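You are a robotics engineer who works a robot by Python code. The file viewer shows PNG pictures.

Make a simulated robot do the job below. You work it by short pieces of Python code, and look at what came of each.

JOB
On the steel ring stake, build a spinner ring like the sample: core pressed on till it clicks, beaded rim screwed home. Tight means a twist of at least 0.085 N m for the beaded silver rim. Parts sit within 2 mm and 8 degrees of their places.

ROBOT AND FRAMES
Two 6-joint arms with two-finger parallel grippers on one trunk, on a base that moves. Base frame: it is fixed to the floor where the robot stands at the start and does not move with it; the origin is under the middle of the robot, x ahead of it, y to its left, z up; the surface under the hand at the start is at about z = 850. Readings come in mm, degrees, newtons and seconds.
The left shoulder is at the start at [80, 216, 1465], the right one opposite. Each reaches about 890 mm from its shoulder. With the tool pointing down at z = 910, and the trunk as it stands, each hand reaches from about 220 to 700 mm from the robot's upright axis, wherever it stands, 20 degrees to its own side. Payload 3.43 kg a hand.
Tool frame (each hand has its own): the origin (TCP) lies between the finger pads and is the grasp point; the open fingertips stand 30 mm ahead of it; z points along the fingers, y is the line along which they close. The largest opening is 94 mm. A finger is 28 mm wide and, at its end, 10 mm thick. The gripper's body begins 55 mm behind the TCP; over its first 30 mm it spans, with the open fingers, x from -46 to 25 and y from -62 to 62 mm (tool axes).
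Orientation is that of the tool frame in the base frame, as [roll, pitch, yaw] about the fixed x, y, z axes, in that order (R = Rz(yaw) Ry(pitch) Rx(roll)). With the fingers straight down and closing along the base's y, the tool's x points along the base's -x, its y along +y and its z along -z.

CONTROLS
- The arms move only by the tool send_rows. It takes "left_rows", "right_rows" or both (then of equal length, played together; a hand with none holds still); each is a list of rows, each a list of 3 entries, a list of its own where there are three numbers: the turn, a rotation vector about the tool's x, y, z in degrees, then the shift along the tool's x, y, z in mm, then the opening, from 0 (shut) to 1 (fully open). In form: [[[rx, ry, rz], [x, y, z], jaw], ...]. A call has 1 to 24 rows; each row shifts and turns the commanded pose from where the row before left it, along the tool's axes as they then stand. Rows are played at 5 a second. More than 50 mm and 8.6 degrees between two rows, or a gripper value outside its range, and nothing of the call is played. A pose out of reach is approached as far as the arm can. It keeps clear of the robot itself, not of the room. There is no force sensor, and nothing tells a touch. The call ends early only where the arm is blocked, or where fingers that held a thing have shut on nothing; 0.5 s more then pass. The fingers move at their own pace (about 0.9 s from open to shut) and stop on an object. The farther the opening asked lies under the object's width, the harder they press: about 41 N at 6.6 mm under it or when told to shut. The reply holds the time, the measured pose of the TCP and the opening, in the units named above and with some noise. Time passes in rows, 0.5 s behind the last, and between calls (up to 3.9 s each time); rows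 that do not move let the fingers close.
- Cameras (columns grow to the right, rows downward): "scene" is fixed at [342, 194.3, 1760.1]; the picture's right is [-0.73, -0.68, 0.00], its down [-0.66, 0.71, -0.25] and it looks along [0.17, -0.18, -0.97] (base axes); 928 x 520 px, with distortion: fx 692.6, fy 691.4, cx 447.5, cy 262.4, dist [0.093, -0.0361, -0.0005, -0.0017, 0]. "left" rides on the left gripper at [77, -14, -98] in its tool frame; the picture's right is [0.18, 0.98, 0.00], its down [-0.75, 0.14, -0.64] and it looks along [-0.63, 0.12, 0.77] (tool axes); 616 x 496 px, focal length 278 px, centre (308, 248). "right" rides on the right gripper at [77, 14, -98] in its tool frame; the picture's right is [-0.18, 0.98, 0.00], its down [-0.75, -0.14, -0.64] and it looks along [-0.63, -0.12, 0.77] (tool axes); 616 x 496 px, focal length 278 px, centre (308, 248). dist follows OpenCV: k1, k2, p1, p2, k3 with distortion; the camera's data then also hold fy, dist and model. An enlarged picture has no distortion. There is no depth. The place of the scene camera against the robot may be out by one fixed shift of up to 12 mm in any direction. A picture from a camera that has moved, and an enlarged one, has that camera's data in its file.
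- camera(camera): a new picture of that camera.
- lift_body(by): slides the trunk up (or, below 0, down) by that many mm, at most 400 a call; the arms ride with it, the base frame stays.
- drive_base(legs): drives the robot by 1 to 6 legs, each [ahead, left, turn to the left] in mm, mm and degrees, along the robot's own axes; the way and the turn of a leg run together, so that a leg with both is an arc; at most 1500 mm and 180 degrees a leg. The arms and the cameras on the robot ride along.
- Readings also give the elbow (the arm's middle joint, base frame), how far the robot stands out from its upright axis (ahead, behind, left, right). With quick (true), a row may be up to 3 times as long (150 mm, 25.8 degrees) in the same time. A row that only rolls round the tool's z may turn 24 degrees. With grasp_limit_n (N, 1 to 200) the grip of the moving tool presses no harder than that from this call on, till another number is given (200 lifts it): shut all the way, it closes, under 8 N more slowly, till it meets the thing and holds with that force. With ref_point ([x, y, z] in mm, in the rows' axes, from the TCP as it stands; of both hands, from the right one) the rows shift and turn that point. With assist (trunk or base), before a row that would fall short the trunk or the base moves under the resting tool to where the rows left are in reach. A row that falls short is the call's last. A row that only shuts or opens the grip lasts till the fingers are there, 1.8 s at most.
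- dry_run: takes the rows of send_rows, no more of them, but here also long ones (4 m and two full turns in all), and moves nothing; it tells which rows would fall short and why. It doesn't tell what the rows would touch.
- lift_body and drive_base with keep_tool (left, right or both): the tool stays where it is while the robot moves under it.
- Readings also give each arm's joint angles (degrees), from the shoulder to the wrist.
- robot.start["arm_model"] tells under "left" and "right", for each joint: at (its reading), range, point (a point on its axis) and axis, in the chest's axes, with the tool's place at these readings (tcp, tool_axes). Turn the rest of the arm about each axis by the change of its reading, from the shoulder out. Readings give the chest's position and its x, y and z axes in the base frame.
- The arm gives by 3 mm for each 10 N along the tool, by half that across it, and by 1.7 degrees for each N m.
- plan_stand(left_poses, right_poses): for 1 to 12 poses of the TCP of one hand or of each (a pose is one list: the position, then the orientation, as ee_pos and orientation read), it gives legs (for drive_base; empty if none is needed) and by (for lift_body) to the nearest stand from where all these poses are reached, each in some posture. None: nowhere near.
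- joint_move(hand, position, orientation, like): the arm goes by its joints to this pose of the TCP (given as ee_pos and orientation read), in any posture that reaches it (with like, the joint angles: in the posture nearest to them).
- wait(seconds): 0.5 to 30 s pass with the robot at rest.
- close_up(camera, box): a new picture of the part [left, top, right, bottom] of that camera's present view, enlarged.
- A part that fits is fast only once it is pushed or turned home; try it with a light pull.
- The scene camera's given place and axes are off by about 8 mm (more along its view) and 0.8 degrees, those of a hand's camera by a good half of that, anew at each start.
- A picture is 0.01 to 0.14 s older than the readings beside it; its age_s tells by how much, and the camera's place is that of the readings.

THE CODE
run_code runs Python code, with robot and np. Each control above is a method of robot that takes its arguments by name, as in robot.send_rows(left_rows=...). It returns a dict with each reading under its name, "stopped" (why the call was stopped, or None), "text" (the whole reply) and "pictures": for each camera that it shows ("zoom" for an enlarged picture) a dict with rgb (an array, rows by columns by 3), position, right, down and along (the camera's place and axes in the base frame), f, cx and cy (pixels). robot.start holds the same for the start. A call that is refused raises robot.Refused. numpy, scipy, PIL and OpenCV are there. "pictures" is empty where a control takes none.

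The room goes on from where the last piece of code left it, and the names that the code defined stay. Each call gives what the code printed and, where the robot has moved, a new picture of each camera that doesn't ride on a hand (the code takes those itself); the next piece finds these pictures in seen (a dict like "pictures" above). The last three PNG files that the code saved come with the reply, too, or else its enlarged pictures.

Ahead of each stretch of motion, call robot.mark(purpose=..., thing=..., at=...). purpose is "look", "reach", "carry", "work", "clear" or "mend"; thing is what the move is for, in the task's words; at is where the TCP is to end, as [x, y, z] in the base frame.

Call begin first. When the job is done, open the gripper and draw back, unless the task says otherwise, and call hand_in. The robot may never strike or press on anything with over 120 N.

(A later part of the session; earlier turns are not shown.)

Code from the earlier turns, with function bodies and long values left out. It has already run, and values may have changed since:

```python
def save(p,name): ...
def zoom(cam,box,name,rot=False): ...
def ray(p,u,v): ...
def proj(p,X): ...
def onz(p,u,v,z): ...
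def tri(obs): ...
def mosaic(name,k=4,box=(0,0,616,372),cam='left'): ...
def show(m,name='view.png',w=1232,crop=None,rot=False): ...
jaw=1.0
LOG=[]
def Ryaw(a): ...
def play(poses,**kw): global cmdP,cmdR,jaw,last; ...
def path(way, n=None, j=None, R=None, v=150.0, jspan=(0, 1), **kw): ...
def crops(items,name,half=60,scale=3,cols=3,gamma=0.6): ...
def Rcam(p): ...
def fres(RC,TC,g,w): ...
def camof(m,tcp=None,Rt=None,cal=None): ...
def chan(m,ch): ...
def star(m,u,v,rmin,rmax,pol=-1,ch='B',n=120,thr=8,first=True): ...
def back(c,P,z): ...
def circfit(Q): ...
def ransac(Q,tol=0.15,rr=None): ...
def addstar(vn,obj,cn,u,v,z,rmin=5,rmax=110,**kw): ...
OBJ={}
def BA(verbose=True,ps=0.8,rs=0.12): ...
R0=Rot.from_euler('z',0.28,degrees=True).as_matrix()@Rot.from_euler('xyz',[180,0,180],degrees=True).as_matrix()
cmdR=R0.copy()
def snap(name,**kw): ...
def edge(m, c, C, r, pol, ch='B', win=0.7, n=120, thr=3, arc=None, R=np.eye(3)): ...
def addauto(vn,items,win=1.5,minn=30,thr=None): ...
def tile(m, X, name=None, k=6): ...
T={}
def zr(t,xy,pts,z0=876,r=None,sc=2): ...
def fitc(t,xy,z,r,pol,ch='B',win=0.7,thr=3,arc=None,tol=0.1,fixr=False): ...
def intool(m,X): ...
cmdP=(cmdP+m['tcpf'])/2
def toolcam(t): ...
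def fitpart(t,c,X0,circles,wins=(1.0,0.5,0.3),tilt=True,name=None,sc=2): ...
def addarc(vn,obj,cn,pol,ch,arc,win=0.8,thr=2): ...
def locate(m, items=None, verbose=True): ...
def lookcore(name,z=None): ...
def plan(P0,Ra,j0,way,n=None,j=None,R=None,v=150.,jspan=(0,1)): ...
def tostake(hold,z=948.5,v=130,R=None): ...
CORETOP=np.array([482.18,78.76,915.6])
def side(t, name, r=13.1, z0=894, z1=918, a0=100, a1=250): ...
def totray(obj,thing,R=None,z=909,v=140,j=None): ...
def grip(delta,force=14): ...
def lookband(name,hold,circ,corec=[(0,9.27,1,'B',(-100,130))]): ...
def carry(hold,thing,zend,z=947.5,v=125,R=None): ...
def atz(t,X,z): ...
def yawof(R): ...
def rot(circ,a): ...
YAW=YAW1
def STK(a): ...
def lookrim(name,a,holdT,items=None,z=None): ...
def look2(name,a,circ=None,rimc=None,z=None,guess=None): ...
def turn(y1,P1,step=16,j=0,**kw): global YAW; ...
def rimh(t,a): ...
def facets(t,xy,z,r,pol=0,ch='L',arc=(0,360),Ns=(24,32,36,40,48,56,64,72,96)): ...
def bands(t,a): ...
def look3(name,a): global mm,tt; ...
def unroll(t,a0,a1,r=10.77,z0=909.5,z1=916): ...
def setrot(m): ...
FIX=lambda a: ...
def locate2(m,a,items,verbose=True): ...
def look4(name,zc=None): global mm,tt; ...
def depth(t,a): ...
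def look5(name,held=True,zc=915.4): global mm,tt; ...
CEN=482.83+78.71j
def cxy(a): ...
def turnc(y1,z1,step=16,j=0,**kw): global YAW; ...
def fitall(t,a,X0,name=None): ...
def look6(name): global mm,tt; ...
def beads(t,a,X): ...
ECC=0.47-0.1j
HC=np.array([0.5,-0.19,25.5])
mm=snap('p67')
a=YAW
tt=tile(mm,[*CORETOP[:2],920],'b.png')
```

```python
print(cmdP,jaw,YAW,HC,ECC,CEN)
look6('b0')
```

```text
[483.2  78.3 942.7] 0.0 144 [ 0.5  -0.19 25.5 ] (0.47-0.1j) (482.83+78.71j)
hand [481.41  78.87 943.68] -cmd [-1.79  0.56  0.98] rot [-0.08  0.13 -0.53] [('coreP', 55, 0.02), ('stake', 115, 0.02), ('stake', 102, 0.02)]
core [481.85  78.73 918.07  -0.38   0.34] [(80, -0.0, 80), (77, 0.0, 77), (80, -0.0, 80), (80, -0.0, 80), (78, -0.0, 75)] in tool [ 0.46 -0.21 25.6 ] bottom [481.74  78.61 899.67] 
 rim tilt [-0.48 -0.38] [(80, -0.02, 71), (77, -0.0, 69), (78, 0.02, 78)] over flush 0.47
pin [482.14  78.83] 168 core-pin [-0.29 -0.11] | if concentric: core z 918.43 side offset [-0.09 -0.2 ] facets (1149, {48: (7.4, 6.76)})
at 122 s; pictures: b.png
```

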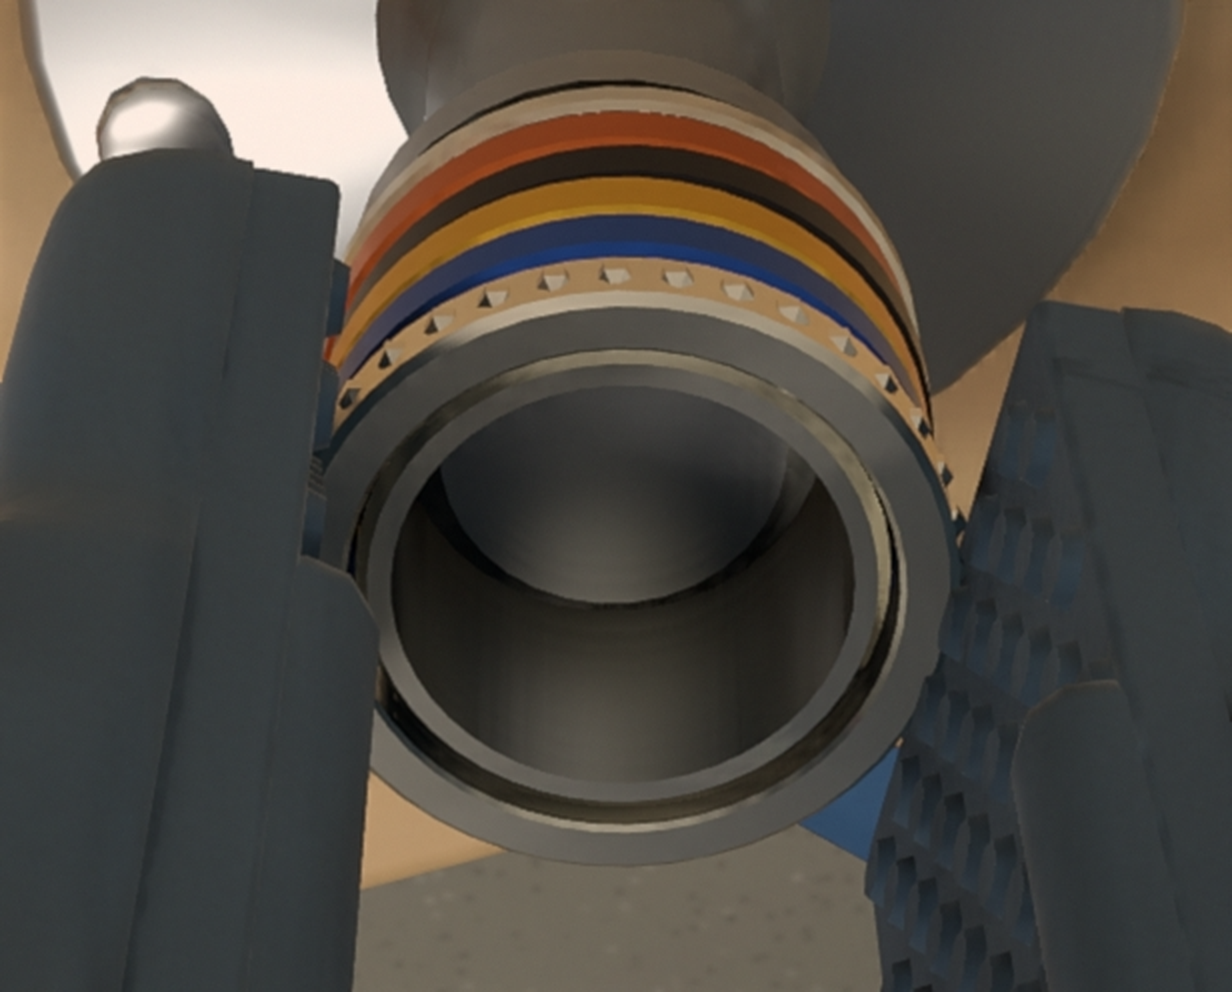

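```python
robot.mark(purpose='work',thing='core',at=[481.7,79.0,941])
path([[483.45,78.42,940.2]],n=3)
look6('b1')
```

```text
t 122.5 stop None cmd [483.45  78.42 940.2 ] err [-1.25  0.38  3.  ] rot err [-0.08  0.06 -0.48] open 25.7 q [-22.9, 0.0, 0.0, 104.8, 0.1, -105.0, 166.7] chest [79.2, -0.5, 1465.2]
hand [481.67  78.86 942.24] -cmd [-1.78  0.44  2.04] rot [-0.09  0.15 -0.52] [('coreP', 55, 0.02), ('stake', 115, 0.02), ('stake', 96, 0.02)]
core [482.1   78.71 916.63  -0.33   0.38] [(80, 0.0, 80), (80, 0.0, 80), (77, -0.0, 75), (80, 0.0, 80), (78, 0.0, 73)] in tool [ 0.46 -0.21 25.6 ] bottom [481.97  78.61 898.23] 
 rim tilt [-0.36 -0.2 ] [(77, -0.02, 69), (80, -0.01, 78), (78, 0.02, 78)] over flush 0.46
pin [482.15  78.83] 174 core-pin [-0.05 -0.12] | if concentric: core z 916.63 side offset [-0.05 -0.12] facets (1039, {48: (8.7, 6.88)})
at 123 s; pictures: scene, b.png
```

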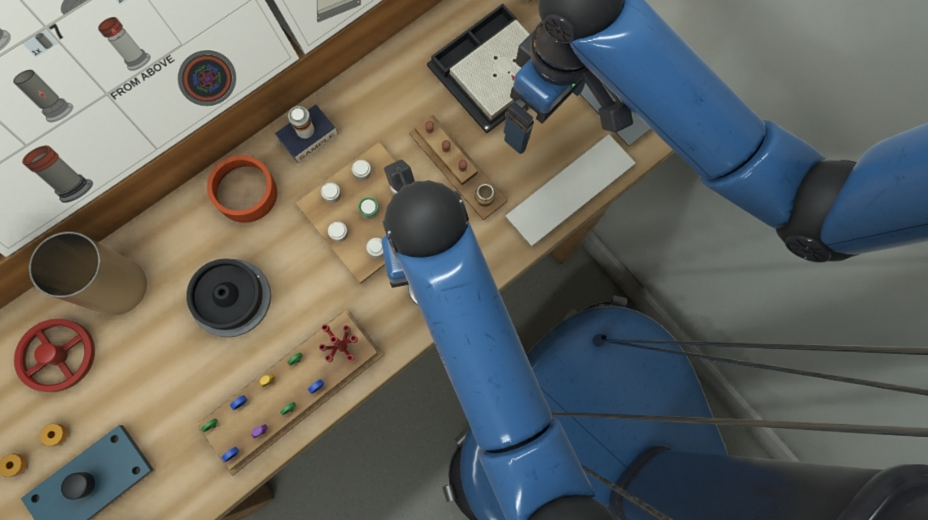

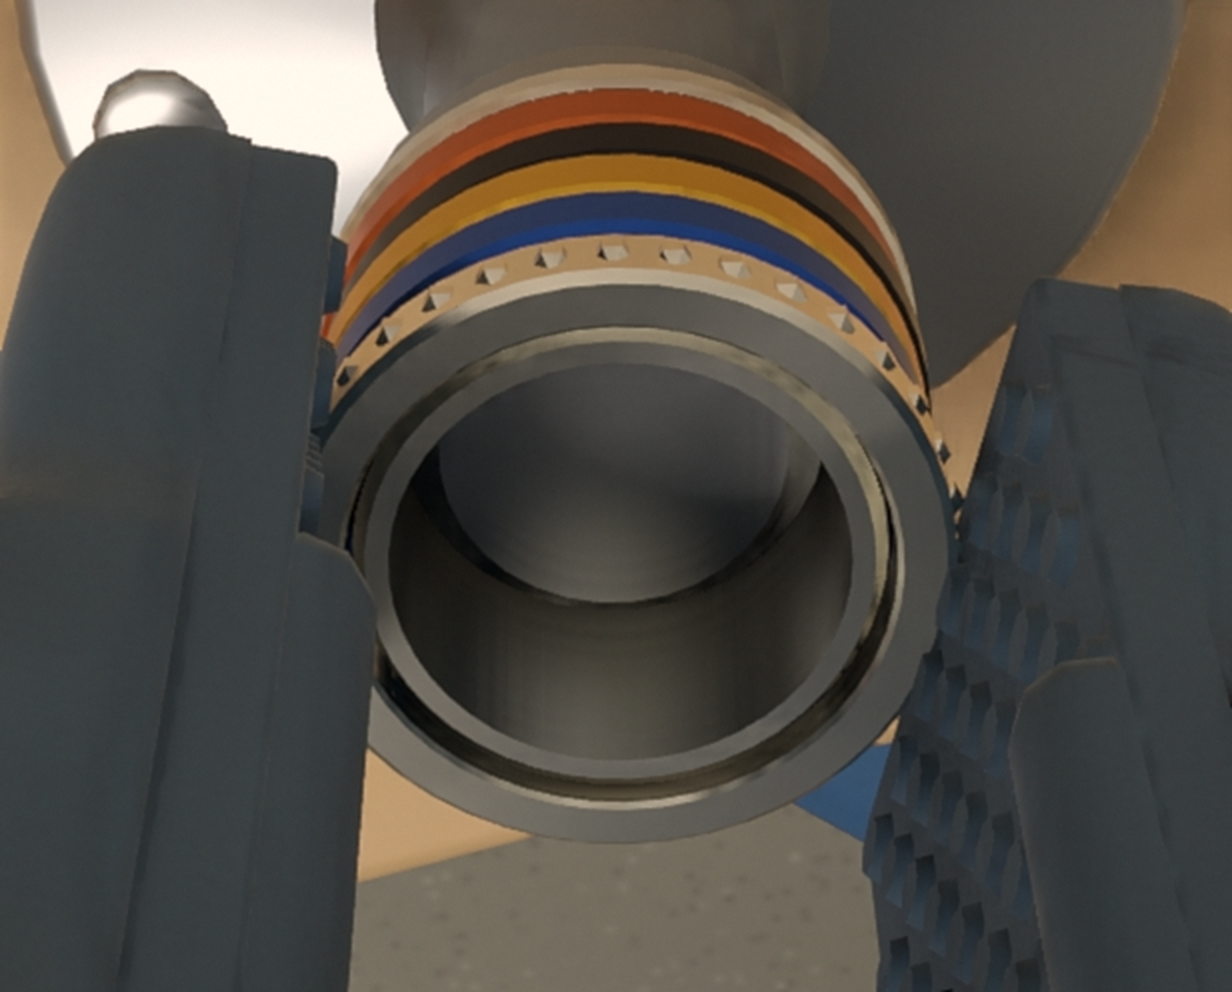

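```python
robot.mark(purpose='work',thing='core',at=[481.7,79.0,941])
path([[483.5,78.55,934.8]],n=4)
look6('b2')
```

```text
t 123.4 stop None cmd [483.5   78.55 934.8 ] err [-1.1  -1.05  6.9 ] rot err [ 0.16 -0.12 -0.08] open 25.7 q [-23.0, 0.0, 0.0, 104.5, -0.1, -104.5, 167.1] chest [77.2, -0.7, 1465.0]
hand [481.52  78.61 941.01] -cmd [-1.98  0.06  6.21] rot [ 0.12 -0.12 -0.11] [('coreP', 59, 0.02), ('stake', 115, 0.02), ('stake', 95, 0.02)]
core [482.06  78.57 915.43  -0.08   0.12] [(80, -0.0, 80), (80, -0.0, 80), (80, 0.0, 80), (66, 0.0, 66), (78, -0.0, 72)] in tool [ 0.45 -0.21 25.58] bottom [482.02  78.54 897.03] 
 rim tilt [-0.18 -0.54] [(79, -0.02, 70), (80, -0.0, 74), (78, 0.02, 78)] over flush 0.43
pin [482.15  78.78] 177 core-pin [-0.08 -0.21] | if concentric: core z 915.42 side offset [-0.09 -0.21] facets (960, {48: (7.7, 7.11)})
at 123 s; pictures: scene, b.png
```

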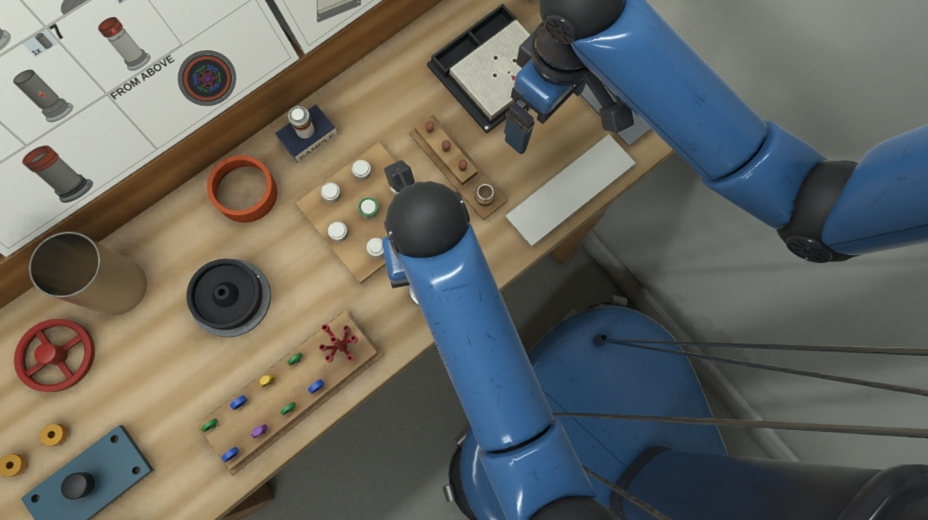

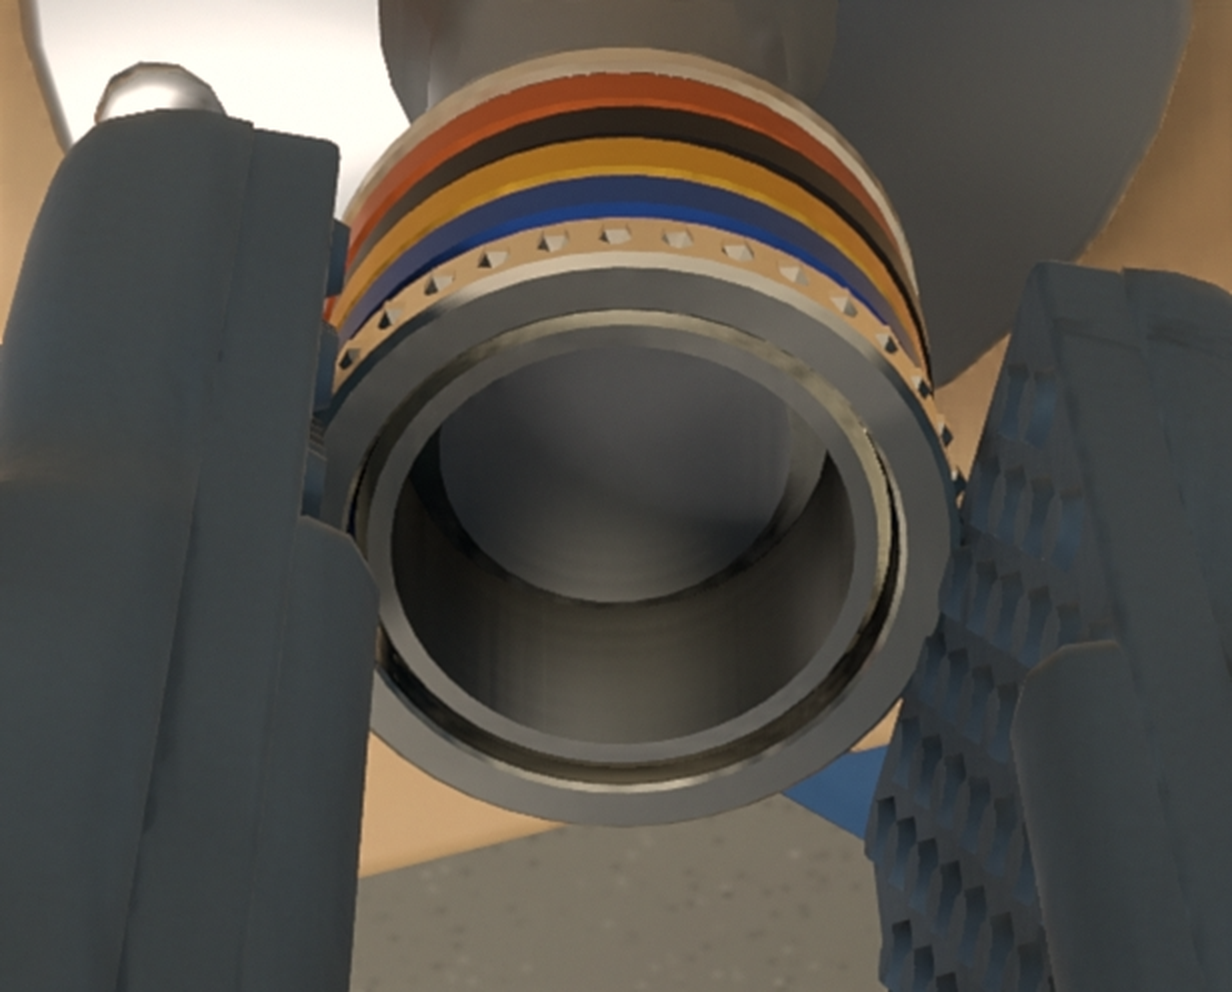

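```python
robot.mark(purpose='reach',thing='beaded rim',at=[481.8,79.0,942])
R=Ryaw(YAW)
play([(np.array([483.5,78.65,937.2]),R,0),(np.array([483.5,78.7,939.6]),R,0),(np.array([483.5,78.7,939.6]),R,0.34),(np.array([483.3,78.7,941.5]),R,0.34),(np.array([483.2,78.7,943.1]),R,0.34)])
HC=None
xc=look6('b3')
```

```text
t 125.2 stop None cmd [483.2  78.7 943.1] err [-0.4  0.9  0.5] rot err [ 0.08 -0.06 -0.18] open 31.5 q [-22.9, -0.3, 0.0, 105.4, -0.1, -105.0, 167.0] chest [78.5, -0.3, 1464.6]
hand [481.05  79.65 943.46] -cmd [-2.15  0.95  0.36] rot [ 0.07 -0.07 -0.15] [('coreP', 50, 0.02), ('stake', 115, 0.02), ('stake', 104, 0.02)]
core [482.12  78.57 915.45  -0.07   0.16] [(80, 0.0, 80), (69, 0.0, 69), (49, -0.02, 48), (80, 0.0, 80), (77, 0.0, 70)] in tool [ 1.49  0.3  28.02] bottom [482.07  78.55 897.05] 
 rim tilt [-0.22 -0.57] [(76, -0.02, 70), (77, -0.01, 72), (78, 0.02, 78)] over flush 0.46
pin [482.21  78.79] 180 core-pin [-0.09 -0.22] | if concentric: core z 915.44 side offset [-0.09 -0.22] facets (864, {48: (6.6, 7.05)})
at 125 s; pictures: scene, b.png
```

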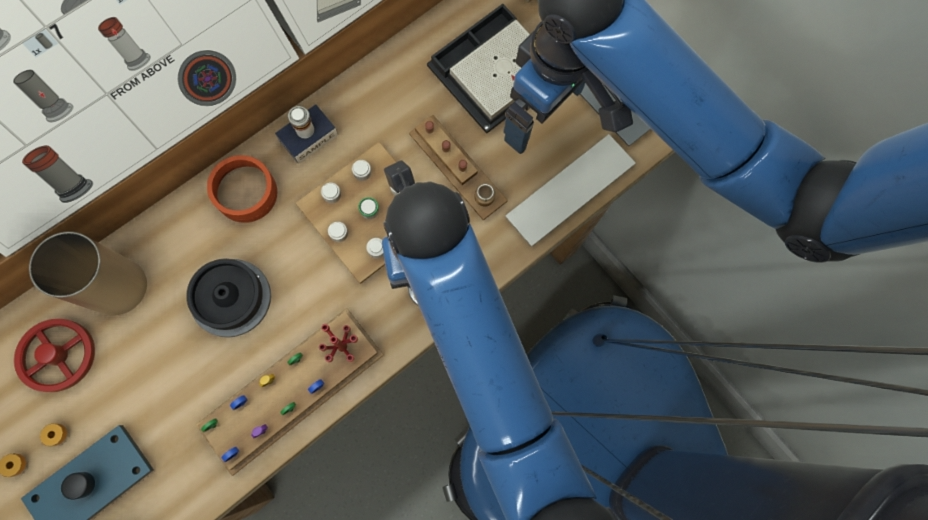

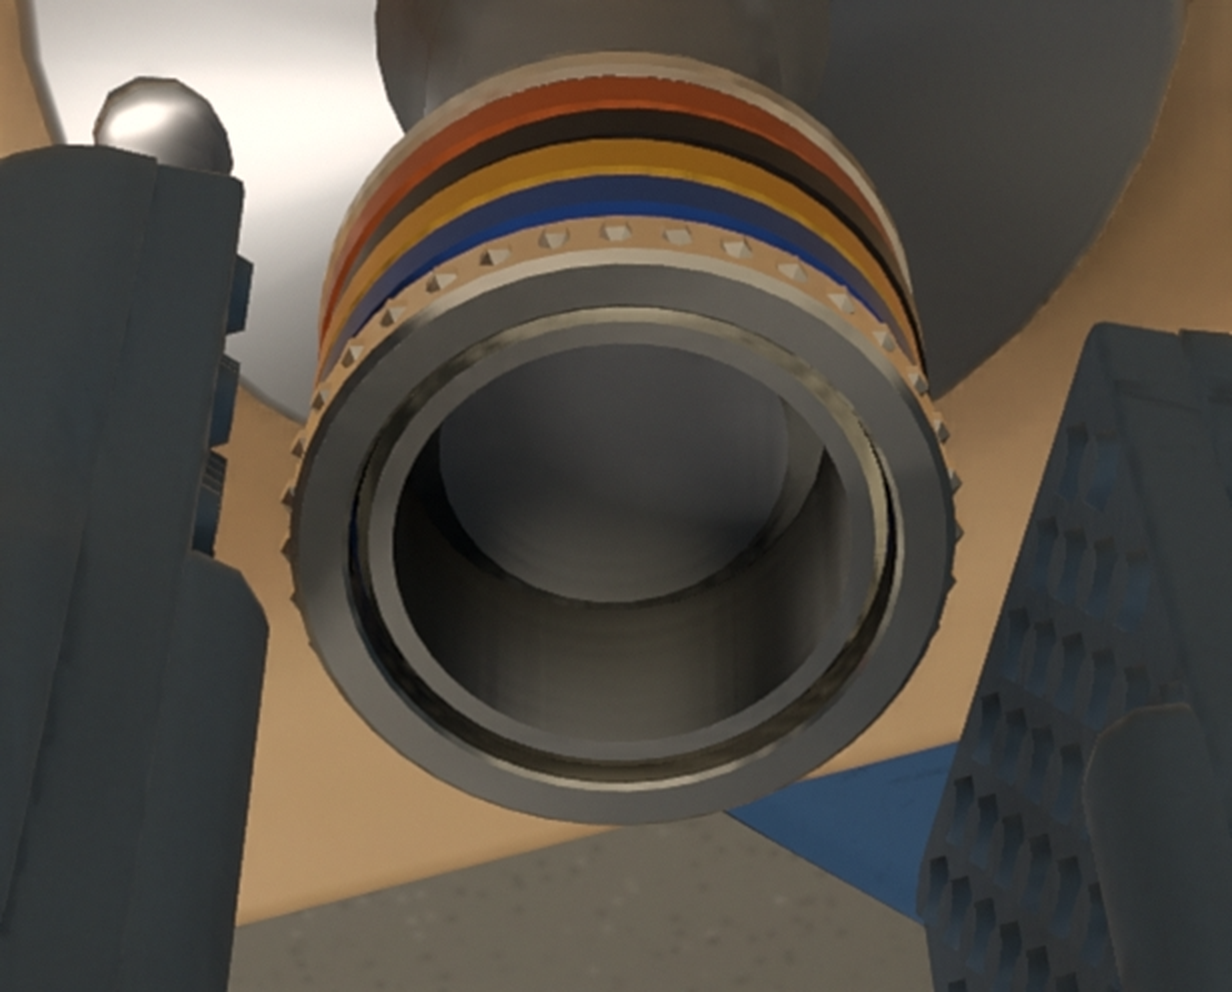

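```python
for i,(P,Rr,r) in enumerate(LOG):
    if abs(P[0]-483)<8 and abs(P[1]-78)<8:
        yaw=np.degrees(np.arctan2(*(Rr@R0.T)[[1,0],0]))
        print(i,r['time'],np.round(P,1),'yaw',round(yaw),'err',np.round(np.array(r['left_ee_pos'])-P,1),'open',r['left_opening'],r['stopped'])
print(list(T.keys()))
```

```text
5 11.5 [481.   79.3 948. ] yaw 0 err [-0.7  0.8 -1.1] open 20.3 None
6 12.9 [481.   78.1 937.2] yaw 0 err [ 0.4  0.3 -0.6] open 20.3 None
7 14.0 [480.9  78.6 929.4] yaw 0 err [-1.4 -0.1  5.8] open 20.4 None
8 14.9 [480.9  78.6 939.3] yaw 0 err [-1.3 -0.1 -4.1] open 20.3 None
9 15.8 [480.9  78.6 936.3] yaw 0 err [-0.2 -0.1 -0.8] open 34.3 None
14 23.7 [481.1  78.7 948.5] yaw 0 err [-1.3  0.9 -0.3] open 25.4 None
15 24.5 [481.4  78.9 944.7] yaw 0 err [-0.6 -0.4 -0.9] open 25.4 None
16 26.2 [481.   79.  930.7] yaw 0 err [ 0.8 -0.3 -2. ] open 25.4 None
17 27.0 [481.   79.  930.7] yaw 0 err [ 0.9 -0.3 -1.7] open 34.2 None
20 34.0 [482.3  79.2 948. ] yaw 0 err [ 0.3 -0.1 -0.1] open 25.2 None
21 34.4 [482.3  78.9 946.6] yaw 0 err [0.6 1.3 0.4] open 25.2 None
22 35.1 [482.7  78.2 946.2] yaw 0 err [-1.3  0.3  0. ] open 25.2 None
23 36.6 [482.6  78.8 934. ] yaw 0 err [-0.9 -0.2  0.1] open 25.2 None
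24 37.2 [482.6  78.8 934. ] yaw 0 err [-0.7 -0.1 -0.2] open 34.6 None
27 44.6 [482.   78.8 947.5] yaw 0 err [-0.8 -0.7 -1.4] open 25.4 None
28 46.2 [482.3  78.9 936.4] yaw 0 err [-1.5 -0.2 -0.8] open 25.4 None
29 46.9 [482.3  78.9 936.4] yaw 0 err [-1.3 -0.2 -1.1] open 33.9 None
32 54.5 [482.3  78.9 947.5] yaw 0 err [ 1.2  1.9 -1.5] open 25.1 None
33 55.2 [481.7  78.7 947. ] yaw 0 err [-0.1  0.9 -0.1] open 25.1 None
34 56.4 [481.8  78.6 939.9] yaw 0 err [-0.2 -0.6 -1.5] open 25.1 None
35 57.0 [481.8  78.6 939.9] yaw 0 err [-0.1 -0.6 -1.9] open 35.1 None
38 65.3 [481.5  79.1 948.5] yaw 140 err [ 0.   1.  -1.2] open 26.4 None
39 65.9 [483.1  77.9 947.1] yaw 140 err [-0.2  1.4 -0.7] open 26.4 None
40 66.6 [483.1  77.9 944.6] yaw 140 err [ 0.2  1.1 -0.5] open 26.4 None
41 68.7 [482.9  78.6 944.4] yaw 17 err [ 0.2  0.9 -0.7] open 26.4 None
42 69.3 [482.9  78.4 942. ] yaw 17 err [0.2 1.7 0.8] open 26.2 None
43 71.3 [482.8  79.1 942. ] yaw -77 err [0.7 0.8 0.5] open 26.1 None
44 72.3 [482.5  79.  946.3] yaw -77 err [-1.6  0.7 -0.5] open 26.0 None
45 73.3 [483.   78.6 955.4] yaw -77 err [-0.9  0.8 -1.8] open 25.7 None
46 76.2 [483.   77.9 955.4] yaw 140 err [-0.4  0.8 -1.7] open 25.7 None
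47 77.4 [482.8  78.7 946.1] yaw 140 err [-0.5  0.1 -1.2] open 25.7 None
48 78.9 [482.5  78.9 936.1] yaw 140 err [-0.1  0.5  7.4] open 25.7 None
49 79.7 [482.5  78.9 931.1] yaw 140 err [-0.5 -0.5  9.4] open 25.5 None
50 81.0 [482.5  78.9 943.3] yaw 140 err [ 0.7  0.5 -0.6] open 25.3 None
51 83.5 [482.5  78.9 942.5] yaw 140 err [-0.1  0.9 -1. ] open 25.3 None
52 84.2 [482.5  78.9 939.3] yaw 140 err [0.2 0.2 1.6] open 25.3 None
53 85.0 [482.5  78.9 934.1] yaw 140 err [0.1 0.  6.8] open 25.3 None
54 86.6 [482.5  78.8 942.4] yaw 140 err [-0.6  1.4 -0.8] open 25.3 None
55 88.9 [482.6  78.4 942.3] yaw 140 err [-0.2  1.2 -0.8] open 25.3 None
56 90.0 [482.6  78.4 933.7] yaw 140 err [-0.4  0.8  7.3] open 25.3 None
57 91.3 [482.6  78.4 938.8] yaw 140 err [ 0.8  0.2 -0.3] open 31.3 None
58 92.0 [482.6  78.4 944.4] yaw 140 err [-0.1  0.5 -0.2] open 31.3 None
59 92.5 [482.8  78.9 944.5] yaw 140 err [-0.2  0.5  0.5] open 31.3 None
60 94.2 [482.6  78.9 944.5] yaw 140 err [-0.   0.1  0.9] open 25.7 None
61 94.6 [482.5  78.9 943.7] yaw 140 err [-0.   0.1  1.7] open 25.7 None
62 96.8 [482.5  78.9 943.3] yaw 37 err [-0.4 -0.8 -0.1] open 25.7 None
63 100.1 [482.7  78.9 942.8] yaw 173 err [-0.7 -0.3 -0.1] open 25.7 None
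64 101.1 [483.5  78.5 965. ] yaw 173 err [-0.6  1.2 -1.9] open 25.7 None
65 104.8 [483.3  78.2 965. ] yaw 140 err [-0.2 -0.6  1.4] open 25.7 None
66 106.3 [483.3  78.2 945.3] yaw 140 err [0.3 1.4 0.7] open 25.7 None
67 106.7 [483.   77.9 944.4] yaw 140 err [-0.3  1.  -0.1] open 25.7 None
68 107.5 [483.1  78.  940.8] yaw 140 err [0.6 0.5 2.1] open 25.7 None
69 108.3 [483.1  78.  936.2] yaw 140 err [0.5 0.4 6.6] open 25.7 None
70 109.0 [483.   78.3 933.8] yaw 140 err [ 0.4 -0.4  7.6] open 25.6 None
71 109.8 [483.1  78.3 940.8] yaw 140 err [ 0.6 -0.4  0.7] open 25.6 None
72 114.6 [483.3  78.6 940.1] yaw 173 err [-1.9 -0.3  1.1] open 26.1 None
73 115.8 [483.4  78.8 962. ] yaw 173 err [-0.4 -1.6  2.2] open 25.7 None
74 119.6 [483.2  78.4 962. ] yaw 144 err [-0.8  0.7  0.3] open 25.7 None
75 120.6 [483.2  78.4 954.5] yaw 144 err [0.2 1.2 1.1] open 25.7 None
76 121.8 [483.2  78.3 942.7] yaw 144 err [-0.4  0.6  1.8] open 25.7 None
77 122.5 [483.4  78.4 940.2] yaw 144 err [-1.2  0.4  3. ] open 25.7 None
78 123.4 [483.5  78.6 934.8] yaw 144 err [-1.1 -1.   6.9] open 25.7 None
79 125.2 [483.2  78.7 943.1] yaw 144 err [-0.4  0.9  0.5] open 31.5 None
['core4', 'rim4', 'yel4', 'blk4', 'h6', 'p38', 'p39', 'p40', 'p41', 'p42', 'p43', 'p44', 'p46', 'p47', 'p48', 'p49', 'p50', 'p51', 'p52', 'p53', 'p54', 'p55', 'p56', 'p57', 'p58', 'p59', 'p60', 'p61', 'p62', 'p63', 'p64', 'p65', 'p66', 'p68', 'b0', 'b1', 'b2', 'b3']
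at 125 s; pictures: none, as the robot has not moved
```

```python
robot.mark(purpose='reach',thing='beaded rim',at=[481.7,78.8,942.2])
R=Ryaw(YAW)
P=np.array([483.35,78.35,941.4])
play([((cmdP+P)/2,R,0.34),(P,R,0.34),(P,R,0)],grasp_limit_n=14)
xc=look6('b4')
beads(tt,YAW,xc[:3]+[0,0,0.5])
```

```text
t 126.5 stop None cmd [483.35  78.35 941.4 ] err [-1.35  0.75  1.9 ] rot err [ 0.16 -0.12 -0.08] open 26.1 q [-23.2, -0.2, 0.0, 105.1, -0.2, -104.8, 167.2] chest [78.7, -0.0, 1464.6]
hand [481.17  78.4  942.07] -cmd [-2.18  0.05  0.67] rot [ 0.12 -0.16 -0.16] [('coreP', 55, 0.02), ('stake', 115, 0.02), ('stake', 97, 0.02)]
core [481.52  78.55 915.61   0.14  -0.66] [(80, -0.0, 80), (75, 0.02, 75), (80, 0.0, 80), (78, -0.0, 78), (70, 0.0, 59)] in tool [ 0.17 -0.23 26.46] bottom [481.73  78.59 897.21] 
 rim tilt [ 0.11 -0.48] [(79, -0.02, 79), (55, 0.0, 55), (78, 0.02, 78)] over flush 0.8
pin [482.14  78.8 ] 171 core-pin [-0.63 -0.26] | if concentric: core z 916.36 side offset [-0.2  -0.45] facets (1066, {48: (7.5, 7.32)})
beads world 5.98 tool 1.98
at 127 s; pictures: scene, b.png
```

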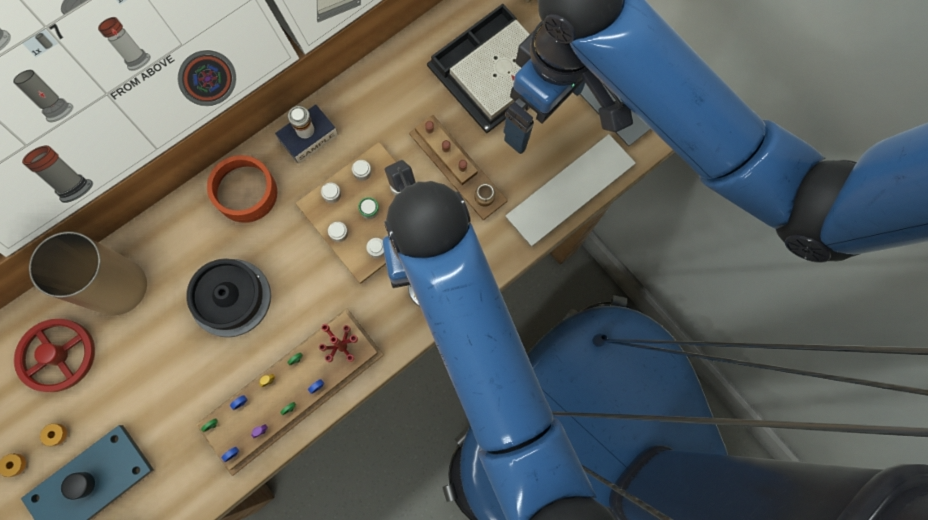

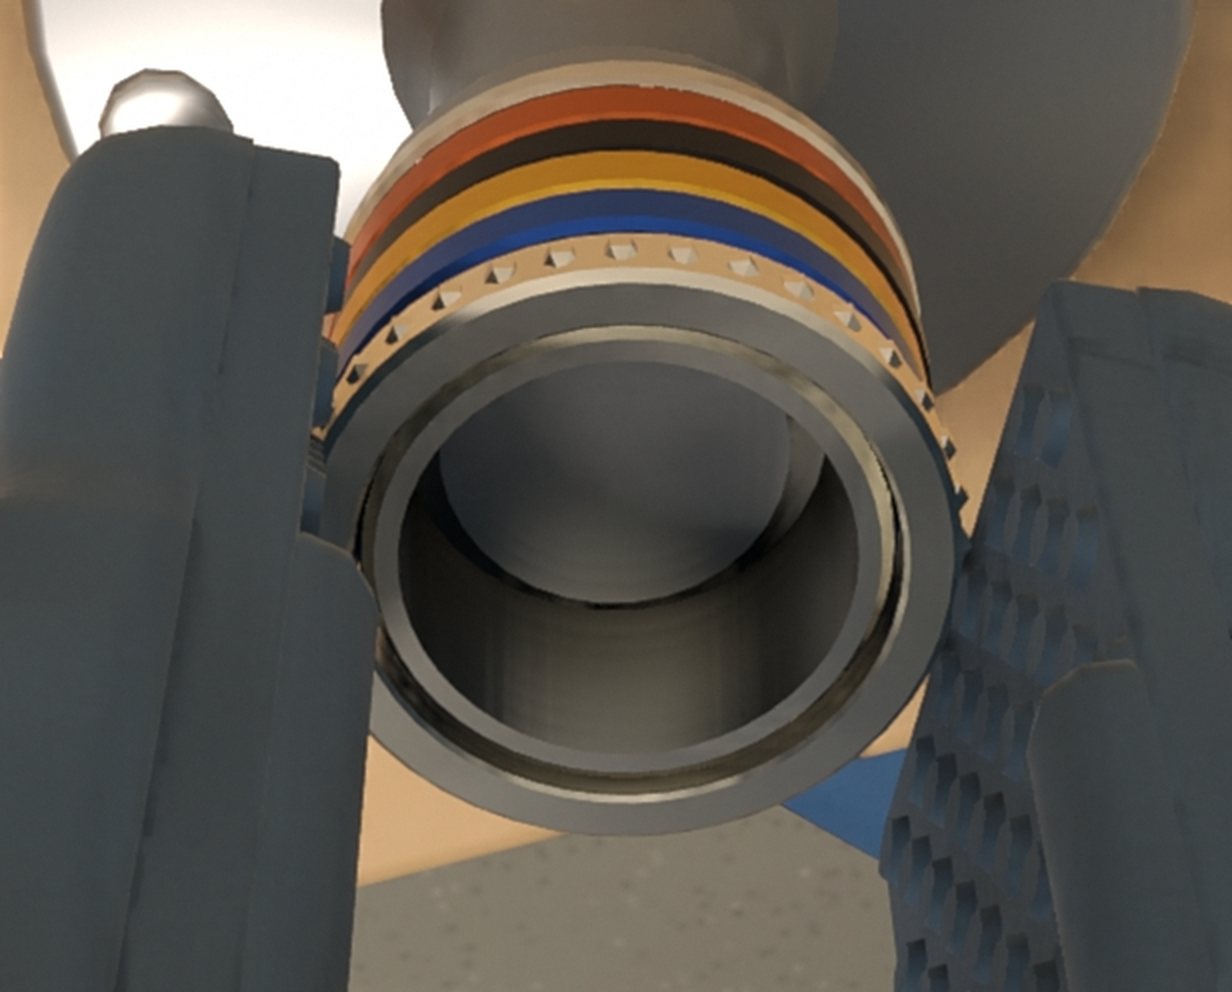

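```python
HC=np.array([0.17,-0.23,26.45]);ECC=0.78-0.1j;CEN=483.15+78.85j
robot.mark(purpose='work',thing='beaded rim',at=[482,78.8,941.7])
path([[*cxy(YAW),939.6]],n=2)
turnc(27,939.4)
xc=look6('b5')
beads(tt,YAW,xc[:3]+[0,0,0.4])
```

```text
t 127.1 stop None cmd [483.72  78.31 939.6 ] err [-1.42  0.79  3.5 ] rot err [ 0.18 -0.26 -0.18] open 26.2 q [-23.2, -0.1, 0.0, 104.9, -0.3, -104.6, 167.2] chest [78.0, -0.2, 1464.7]
t 129.3 stop None cmd [482.41  78.58 939.4 ] err [-0.51  0.92  3.7 ] rot err [-0.09 -0.27 -0.08] open 26.2 q [-23.0, -0.4, 0.0, 105.1, 0.0, -104.6, 50.2] chest [78.1, -0.3, 1464.6]
hand [481.71  78.85 941.31] -cmd [-0.7   0.26  1.91] rot [-0.07 -0.14 -0.04] [('blackP', 92, 0.05), ('greenP', 116, 0.04), ('orangeP', 98, 0.06), ('rimP', 72, 0.03), ('stake', 89, 0.02), ('stake', 120, 0.02)]
core [481.75  78.61 915.23  -0.02   0.06] [(80, 0.0, 80), (80, 0.0, 80), (80, -0.0, 80), (72, 0.0, 70), (70, 0.0, 68)] in tool [ 0.12 -0.17 26.08] bottom [481.72  78.6  896.83] 
 rim tilt [-0.03  0.01] [(70, -0.01, 69), (70, 0.0, 69), (78, 0.01, 78)] over flush 0.59
pin [482.02  78.74] 169 core-pin [-0.27 -0.13] | if concentric: core z 914.77 side offset [-0.05  0.06] facets (1249, {48: (7.3, 2.97)})
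beads world 9.11 tool 2.11
at 129 s; pictures: scene, b.png
```

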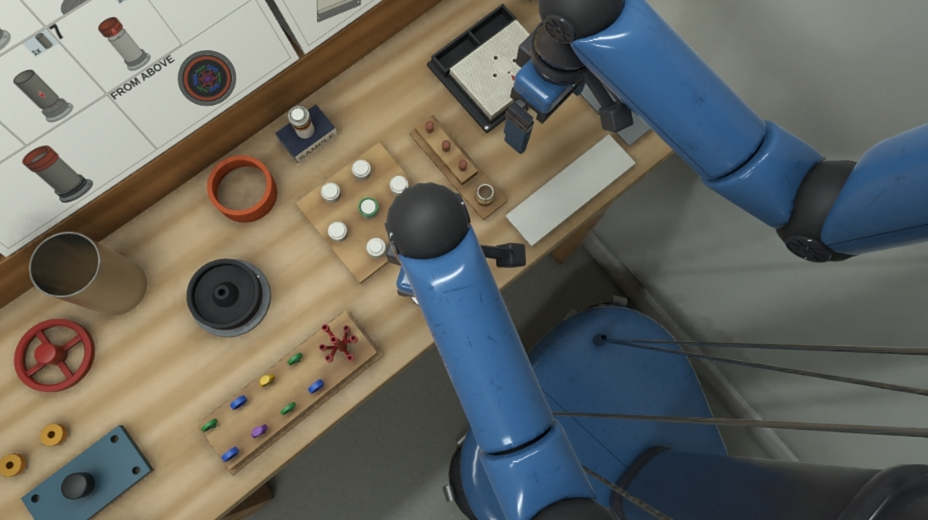

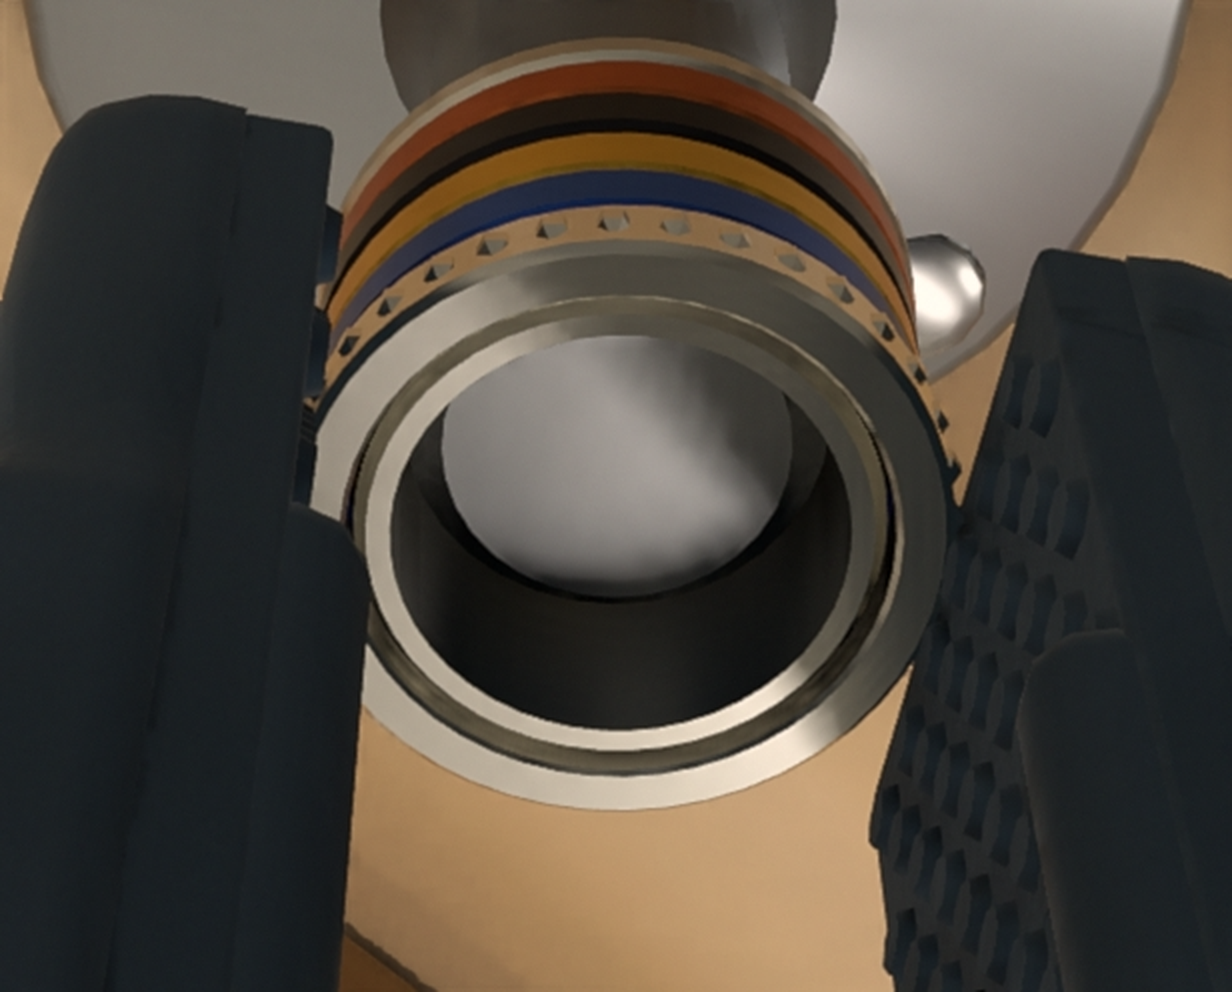

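```python
robot.mark(purpose='work',thing='core',at=[482,79,941.3])
R=Ryaw(YAW);HC=np.array([0.12,-0.17,26.1])
x,y=cmdP[0]+0.35,cmdP[1]+0.3
play([(np.array([x,y,940.4]),R,0)]*2+[(np.array([x,y+0.1,z]),R,0) for z in(938.5,935.5,933.5,932.6)],grasp_limit_n=200)
xc=look6('b6')
```

```text
t 130.7 stop None cmd [482.76  78.98 932.6 ] err [-0.46  0.92 10.3 ] rot err [ 0.14 -0.27 -0.18] open 25.6 q [-23.0, -0.2, 0.0, 104.8, -0.1, -104.3, 49.9] chest [76.5, -0.5, 1465.0]
hand [482.05  79.24 941.26] -cmd [-0.71  0.26  8.66] rot [ 0.03 -0.34 -0.24] [('blackP', 94, 0.05), ('greenP', 117, 0.04), ('orangeP', 95, 0.06), ('rimP', 73, 0.03), ('stake', 115, 0.02), ('stake', 120, 0.02)]
core [482.18  79.06 915.25   0.02   0.09] [(80, 0.0, 80), (80, 0.0, 80), (80, -0.0, 80), (73, 0.0, 71), (70, 0.0, 66)] in tool [ 0.11 -0.16 26.01] bottom [482.15  79.07 896.85] 
 rim tilt [0.03 0.01] [(69, -0.0, 68), (66, 0.0, 66), (78, 0.0, 78)] over flush 0.56
pin [482.07  78.76] 178 core-pin [0.1 0.3] | if concentric: core z 915.68 side offset [-0.11  0.13] facets (1243, {48: (6.4, 2.75)})
at 131 s; pictures: scene, b.png
```

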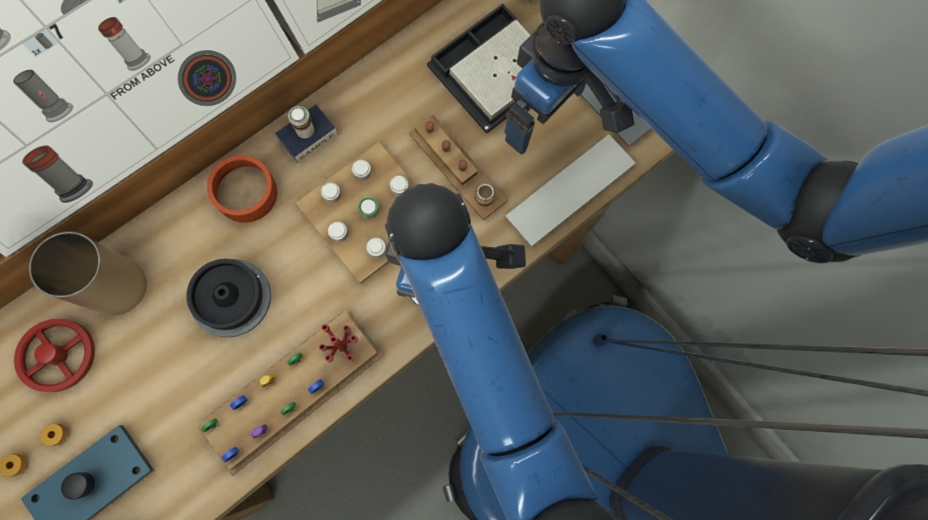

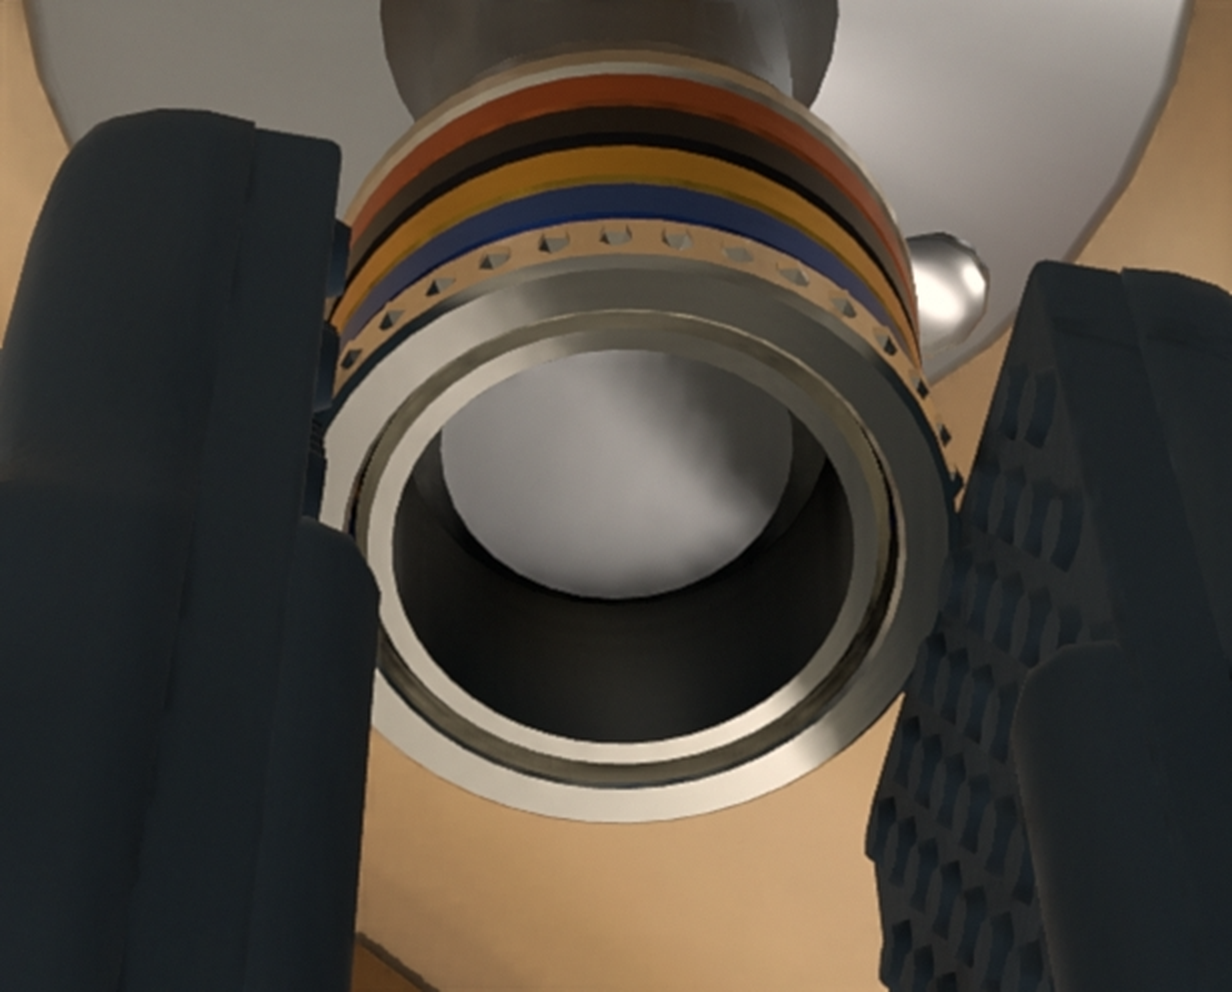

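```python
import io,contextlib
def refit(k,a,g=None):
    t=T[k];c=camof(t)
    with contextlib.redirect_stdout(io.StringIO()) as f:
        xc=fitall(t,a,np.r_[OBJ['coreS'],915.4] if g is None else g)
    pin=fitc(t,OBJ['stake'],907.51,7.38,-1,ch='L',arc=(-90+a,100+a),thr=1.5)
    o=c['position'];dv=(xc[:3]-o);hd=dv[:2]/np.linalg.norm(dv[:2]);s=((pin[0]-o[:2])@hd)/np.linalg.norm(dv[:2]);X=o+s*dv
    print(k,'cam',np.round(o,1),'core',np.round(xc,2),'c-p',np.round(xc[:2]-pin[0],2),'zc',round(X[2],2),'side',np.round(X[:2]-pin[0],2),facets(t,xc[:2],xc[2],9.275,Ns=(48,))[1],f.getvalue().split('over flush')[-1].strip())
for k,a in [('p38',140),('p39',140),('p40',140),('p41',17),('p42',17),('p43',-77),('p44',-77)]+[('p%d'%i,140) for i in range(46,62)]+[('p62',37),('p63',-187),('p64',-187),('p65',140),('p66',140),('p68',140)]:
    try:
        c=camof(T[k]);o=c['position'];aa=np.degrees(np.arctan2(o[1]-78.8,o[0]-482))-190.3
        aa=(aa+190)%360-190
        print(round(aa),end=' ')
        refit(k,aa)
    except Exception as e: print(k,'fail',e)
```

```text
142 p38 cam [ 542.8   47.  1033.7] core [482.16  79.05 915.86  -2.41  -2.27] c-p [-0.44  0.67] zc 917.07 side [0.18 0.34] {48: (3.2, 5.65)} 2.67
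142 p39 cam [ 544.9   45.6 1034.7] core [482.15  78.76 915.69  -0.18   0.05] c-p [ 0.12 -0.07] zc 915.45 side [-0.   -0.01] {48: (6.4, 4.25)} 3.67
142 p40 cam [ 545.1   45.8 1032.6] core [482.16  78.75 915.63   0.02   0.09] c-p [ 0.13 -0.09] zc 915.37 side [-0.01 -0.02] {48: (6.6, 3.94)} 2.35
19 p41 cam [ 419.8   43.7 1032.4] core [482.12  78.75 915.62   0.06   0.06] c-p [-0.22  0.35] zc 915.6 side [-0.2   0.36] {48: (6.9, 3.58)} 2.18
19 p42 cam [ 419.6   44.  1030.9] core [482.07  79.21 915.18   0.12  -0.01] c-p [0.   0.46] zc 915.54 side [-0.2   0.35] {48: (7.2, 3.32)} 2.16
-75 p43 cam [ 451.3  143.7 1030.2] core [482.51  78.98 915.17  -0.09  -0.34] c-p [0.44 0.04] zc 915.41 side [0.37 0.18] {48: (7.1, 0.44)} 1.99
-75 p44 cam [ 450.6  143.7 1033.5] core [480.8   80.49 919.53  -3.22  -2.05] c-p [-1.27  1.56] zc 916.34 side [-0.43 -0.2 ] {48: (8.8, 0.13)} 2.15
142 p46 cam [ 545.6   45.2 1033.2] core [482.68  78.42 917.74   0.1    0.09] c-p [ 0.5  -0.32] zc 916.78 side [-0.02 -0.04] {48: (6.2, 7.29)} 2.01
142 p47 cam [ 544.9   45.6 1031. ] core [482.21  78.68 915.38   0.01   0.12] c-p [ 0.02 -0.07] zc 915.3 side [-0.02 -0.05] {48: (6.7, 6.91)} 1.98
142 p48 cam [ 544.8   45.4 1028.9] core [482.24  78.71 915.37  -0.05   0.16] c-p [ 0.07 -0.06] zc 915.23 side [-0.01 -0.02] {48: (6.2, 6.98)} 1.92
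142 p49 cam [ 545.1   46.  1030.8] core [484.12  77.89 920.12   0.81   0.26] c-p [ 1.99 -0.89] zc 916.62 side [0.06 0.11] {48: (6.7, 6.85)} -0.45
142 p50 cam [ 545.2   46.  1030.1] core [483.46  78.58 918.22   1.35   3.77] c-p [ 1.33 -0.22] zc 916.19 side [0.2  0.38] {48: (8.0, 6.86)} -0.77
142 p51 cam [ 545.2   45.5 1028.8] core [482.29  78.87 915.41  -0.1    0.17] c-p [0.12 0.08] zc 915.3 side [0.06 0.11] {48: (7.4, 6.69)} 1.99
142 p52 cam [ 545.1   45.4 1028.8] core [482.3   78.74 915.5   -0.04   0.19] c-p [ 0.09 -0.04] zc 915.33 side [0. 0.] {48: (7.2, 6.82)} 1.9
142 p53 cam [ 544.6   45.8 1030. ] core [484.08  77.49 920.57   3.56  -1.43] c-p [ 1.95 -1.26] zc 916.87 side [-0.1  -0.19] {48: (7.2, 6.88)} 0.01
142 p54 cam [ 545.3   45.2 1029.7] core [482.2   78.68 916.52  -0.03   0.35] c-p [ 0.06 -0.05] zc 916.41 side [-0.01 -0.01] {48: (6.9, 6.87)} 2.01
142 p55 cam [ 544.9   45.2 1028.9] core [482.25  78.67 915.48   0.05   0.11] c-p [ 0.08 -0.06] zc 915.33 side [-0.01 -0.02] {48: (6.1, 6.75)} 1.96
141 p56 cam [ 544.7   44.7 1032.2] core [482.22  78.73 915.5   -0.04   0.06] c-p [ 0.06 -0.05] zc 915.38 side [-0.01 -0.01] {48: (8.0, 6.9)} 2.0
142 p57 cam [ 545.6   45.3 1031.7] core [482.26  78.68 915.53   0.02   0.09] c-p [ 0.08 -0.06] zc 915.37 side [-0.01 -0.01] {48: (7.7, 6.89)} 2.0
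142 p58 cam [ 545.8   45.  1032.1] core [482.27  78.69 915.53  -0.02   0.13] c-p [ 0.09 -0.06] zc 915.35 side [-0.   -0.01] {48: (7.2, 6.86)} 2.0
39 p59 cam [ 435.3   24.3 1031.6] core [482.09  78.79 915.21   0.02  -0.12] c-p [0.05 0.07] zc 915.35 side [-0.01  0.01] {48: (7.0, 6.76)} 1.8
-185 p60 cam [ 551.9   85.3 1031.6] core [482.95  78.95 917.2   -0.55   2.99] c-p [0.8  0.17] zc 915.85 side [-0.01  0.1 ] {48: (6.5, 4.18)} 1.91
143 p61 cam [ 546.    46.2 1032.9] core [484.03  78.59 919.13   0.81   3.11] c-p [ 1.84 -0.2 ] zc 916.32 side [0.31 0.6 ] {48: (6.2, 0.8)} 1.8
142 p62 cam [ 545.4   45.6 1032.5] core [483.53  78.03 918.63   0.74   3.14] c-p [ 1.33 -0.79] zc 916.11 side [-0.04 -0.07] {48: (6.4, 0.62)} 1.82
142 p63 cam [ 545.6   44.9 1030.9] core [482.36  78.34 915.41  -0.07   0.07] c-p [ 0.18 -0.41] zc 914.84 side [-0.13 -0.25] {48: (7.1, 0.98)} 1.03
141 p64 cam [ 545.2   44.7 1031. ] core [482.37  78.26 915.39   0.06   0.08] c-p [ 0.19 -0.46] zc 914.76 side [-0.15 -0.28] {48: (7.8, 0.81)} 1.32
141 p65 cam [ 544.6   44.9 1030.7] core [482.41  78.33 915.38  -0.09   0.16] c-p [ 0.2  -0.45] zc 914.74 side [-0.14 -0.26] {48: (7.2, 0.65)} 1.3
-186 p66 cam [ 553.3   84.7 1029.6] core [482.05  78.38 915.47  -0.11   0.15] c-p [-0.17 -0.34] zc 915.78 side [ 0.03 -0.33] {48: (4.7, 6.03)} 0.44
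146 p68 cam [ 547.4   49.7 1032.2] core [483.7   77.87 919.19   0.99   0.96] c-p [ 1.57 -0.96] zc 916.24 side [-0.1  -0.22] {48: (1.5, 5.85)} 0.03
at 131 s; pictures: none, as the robot has not moved
```

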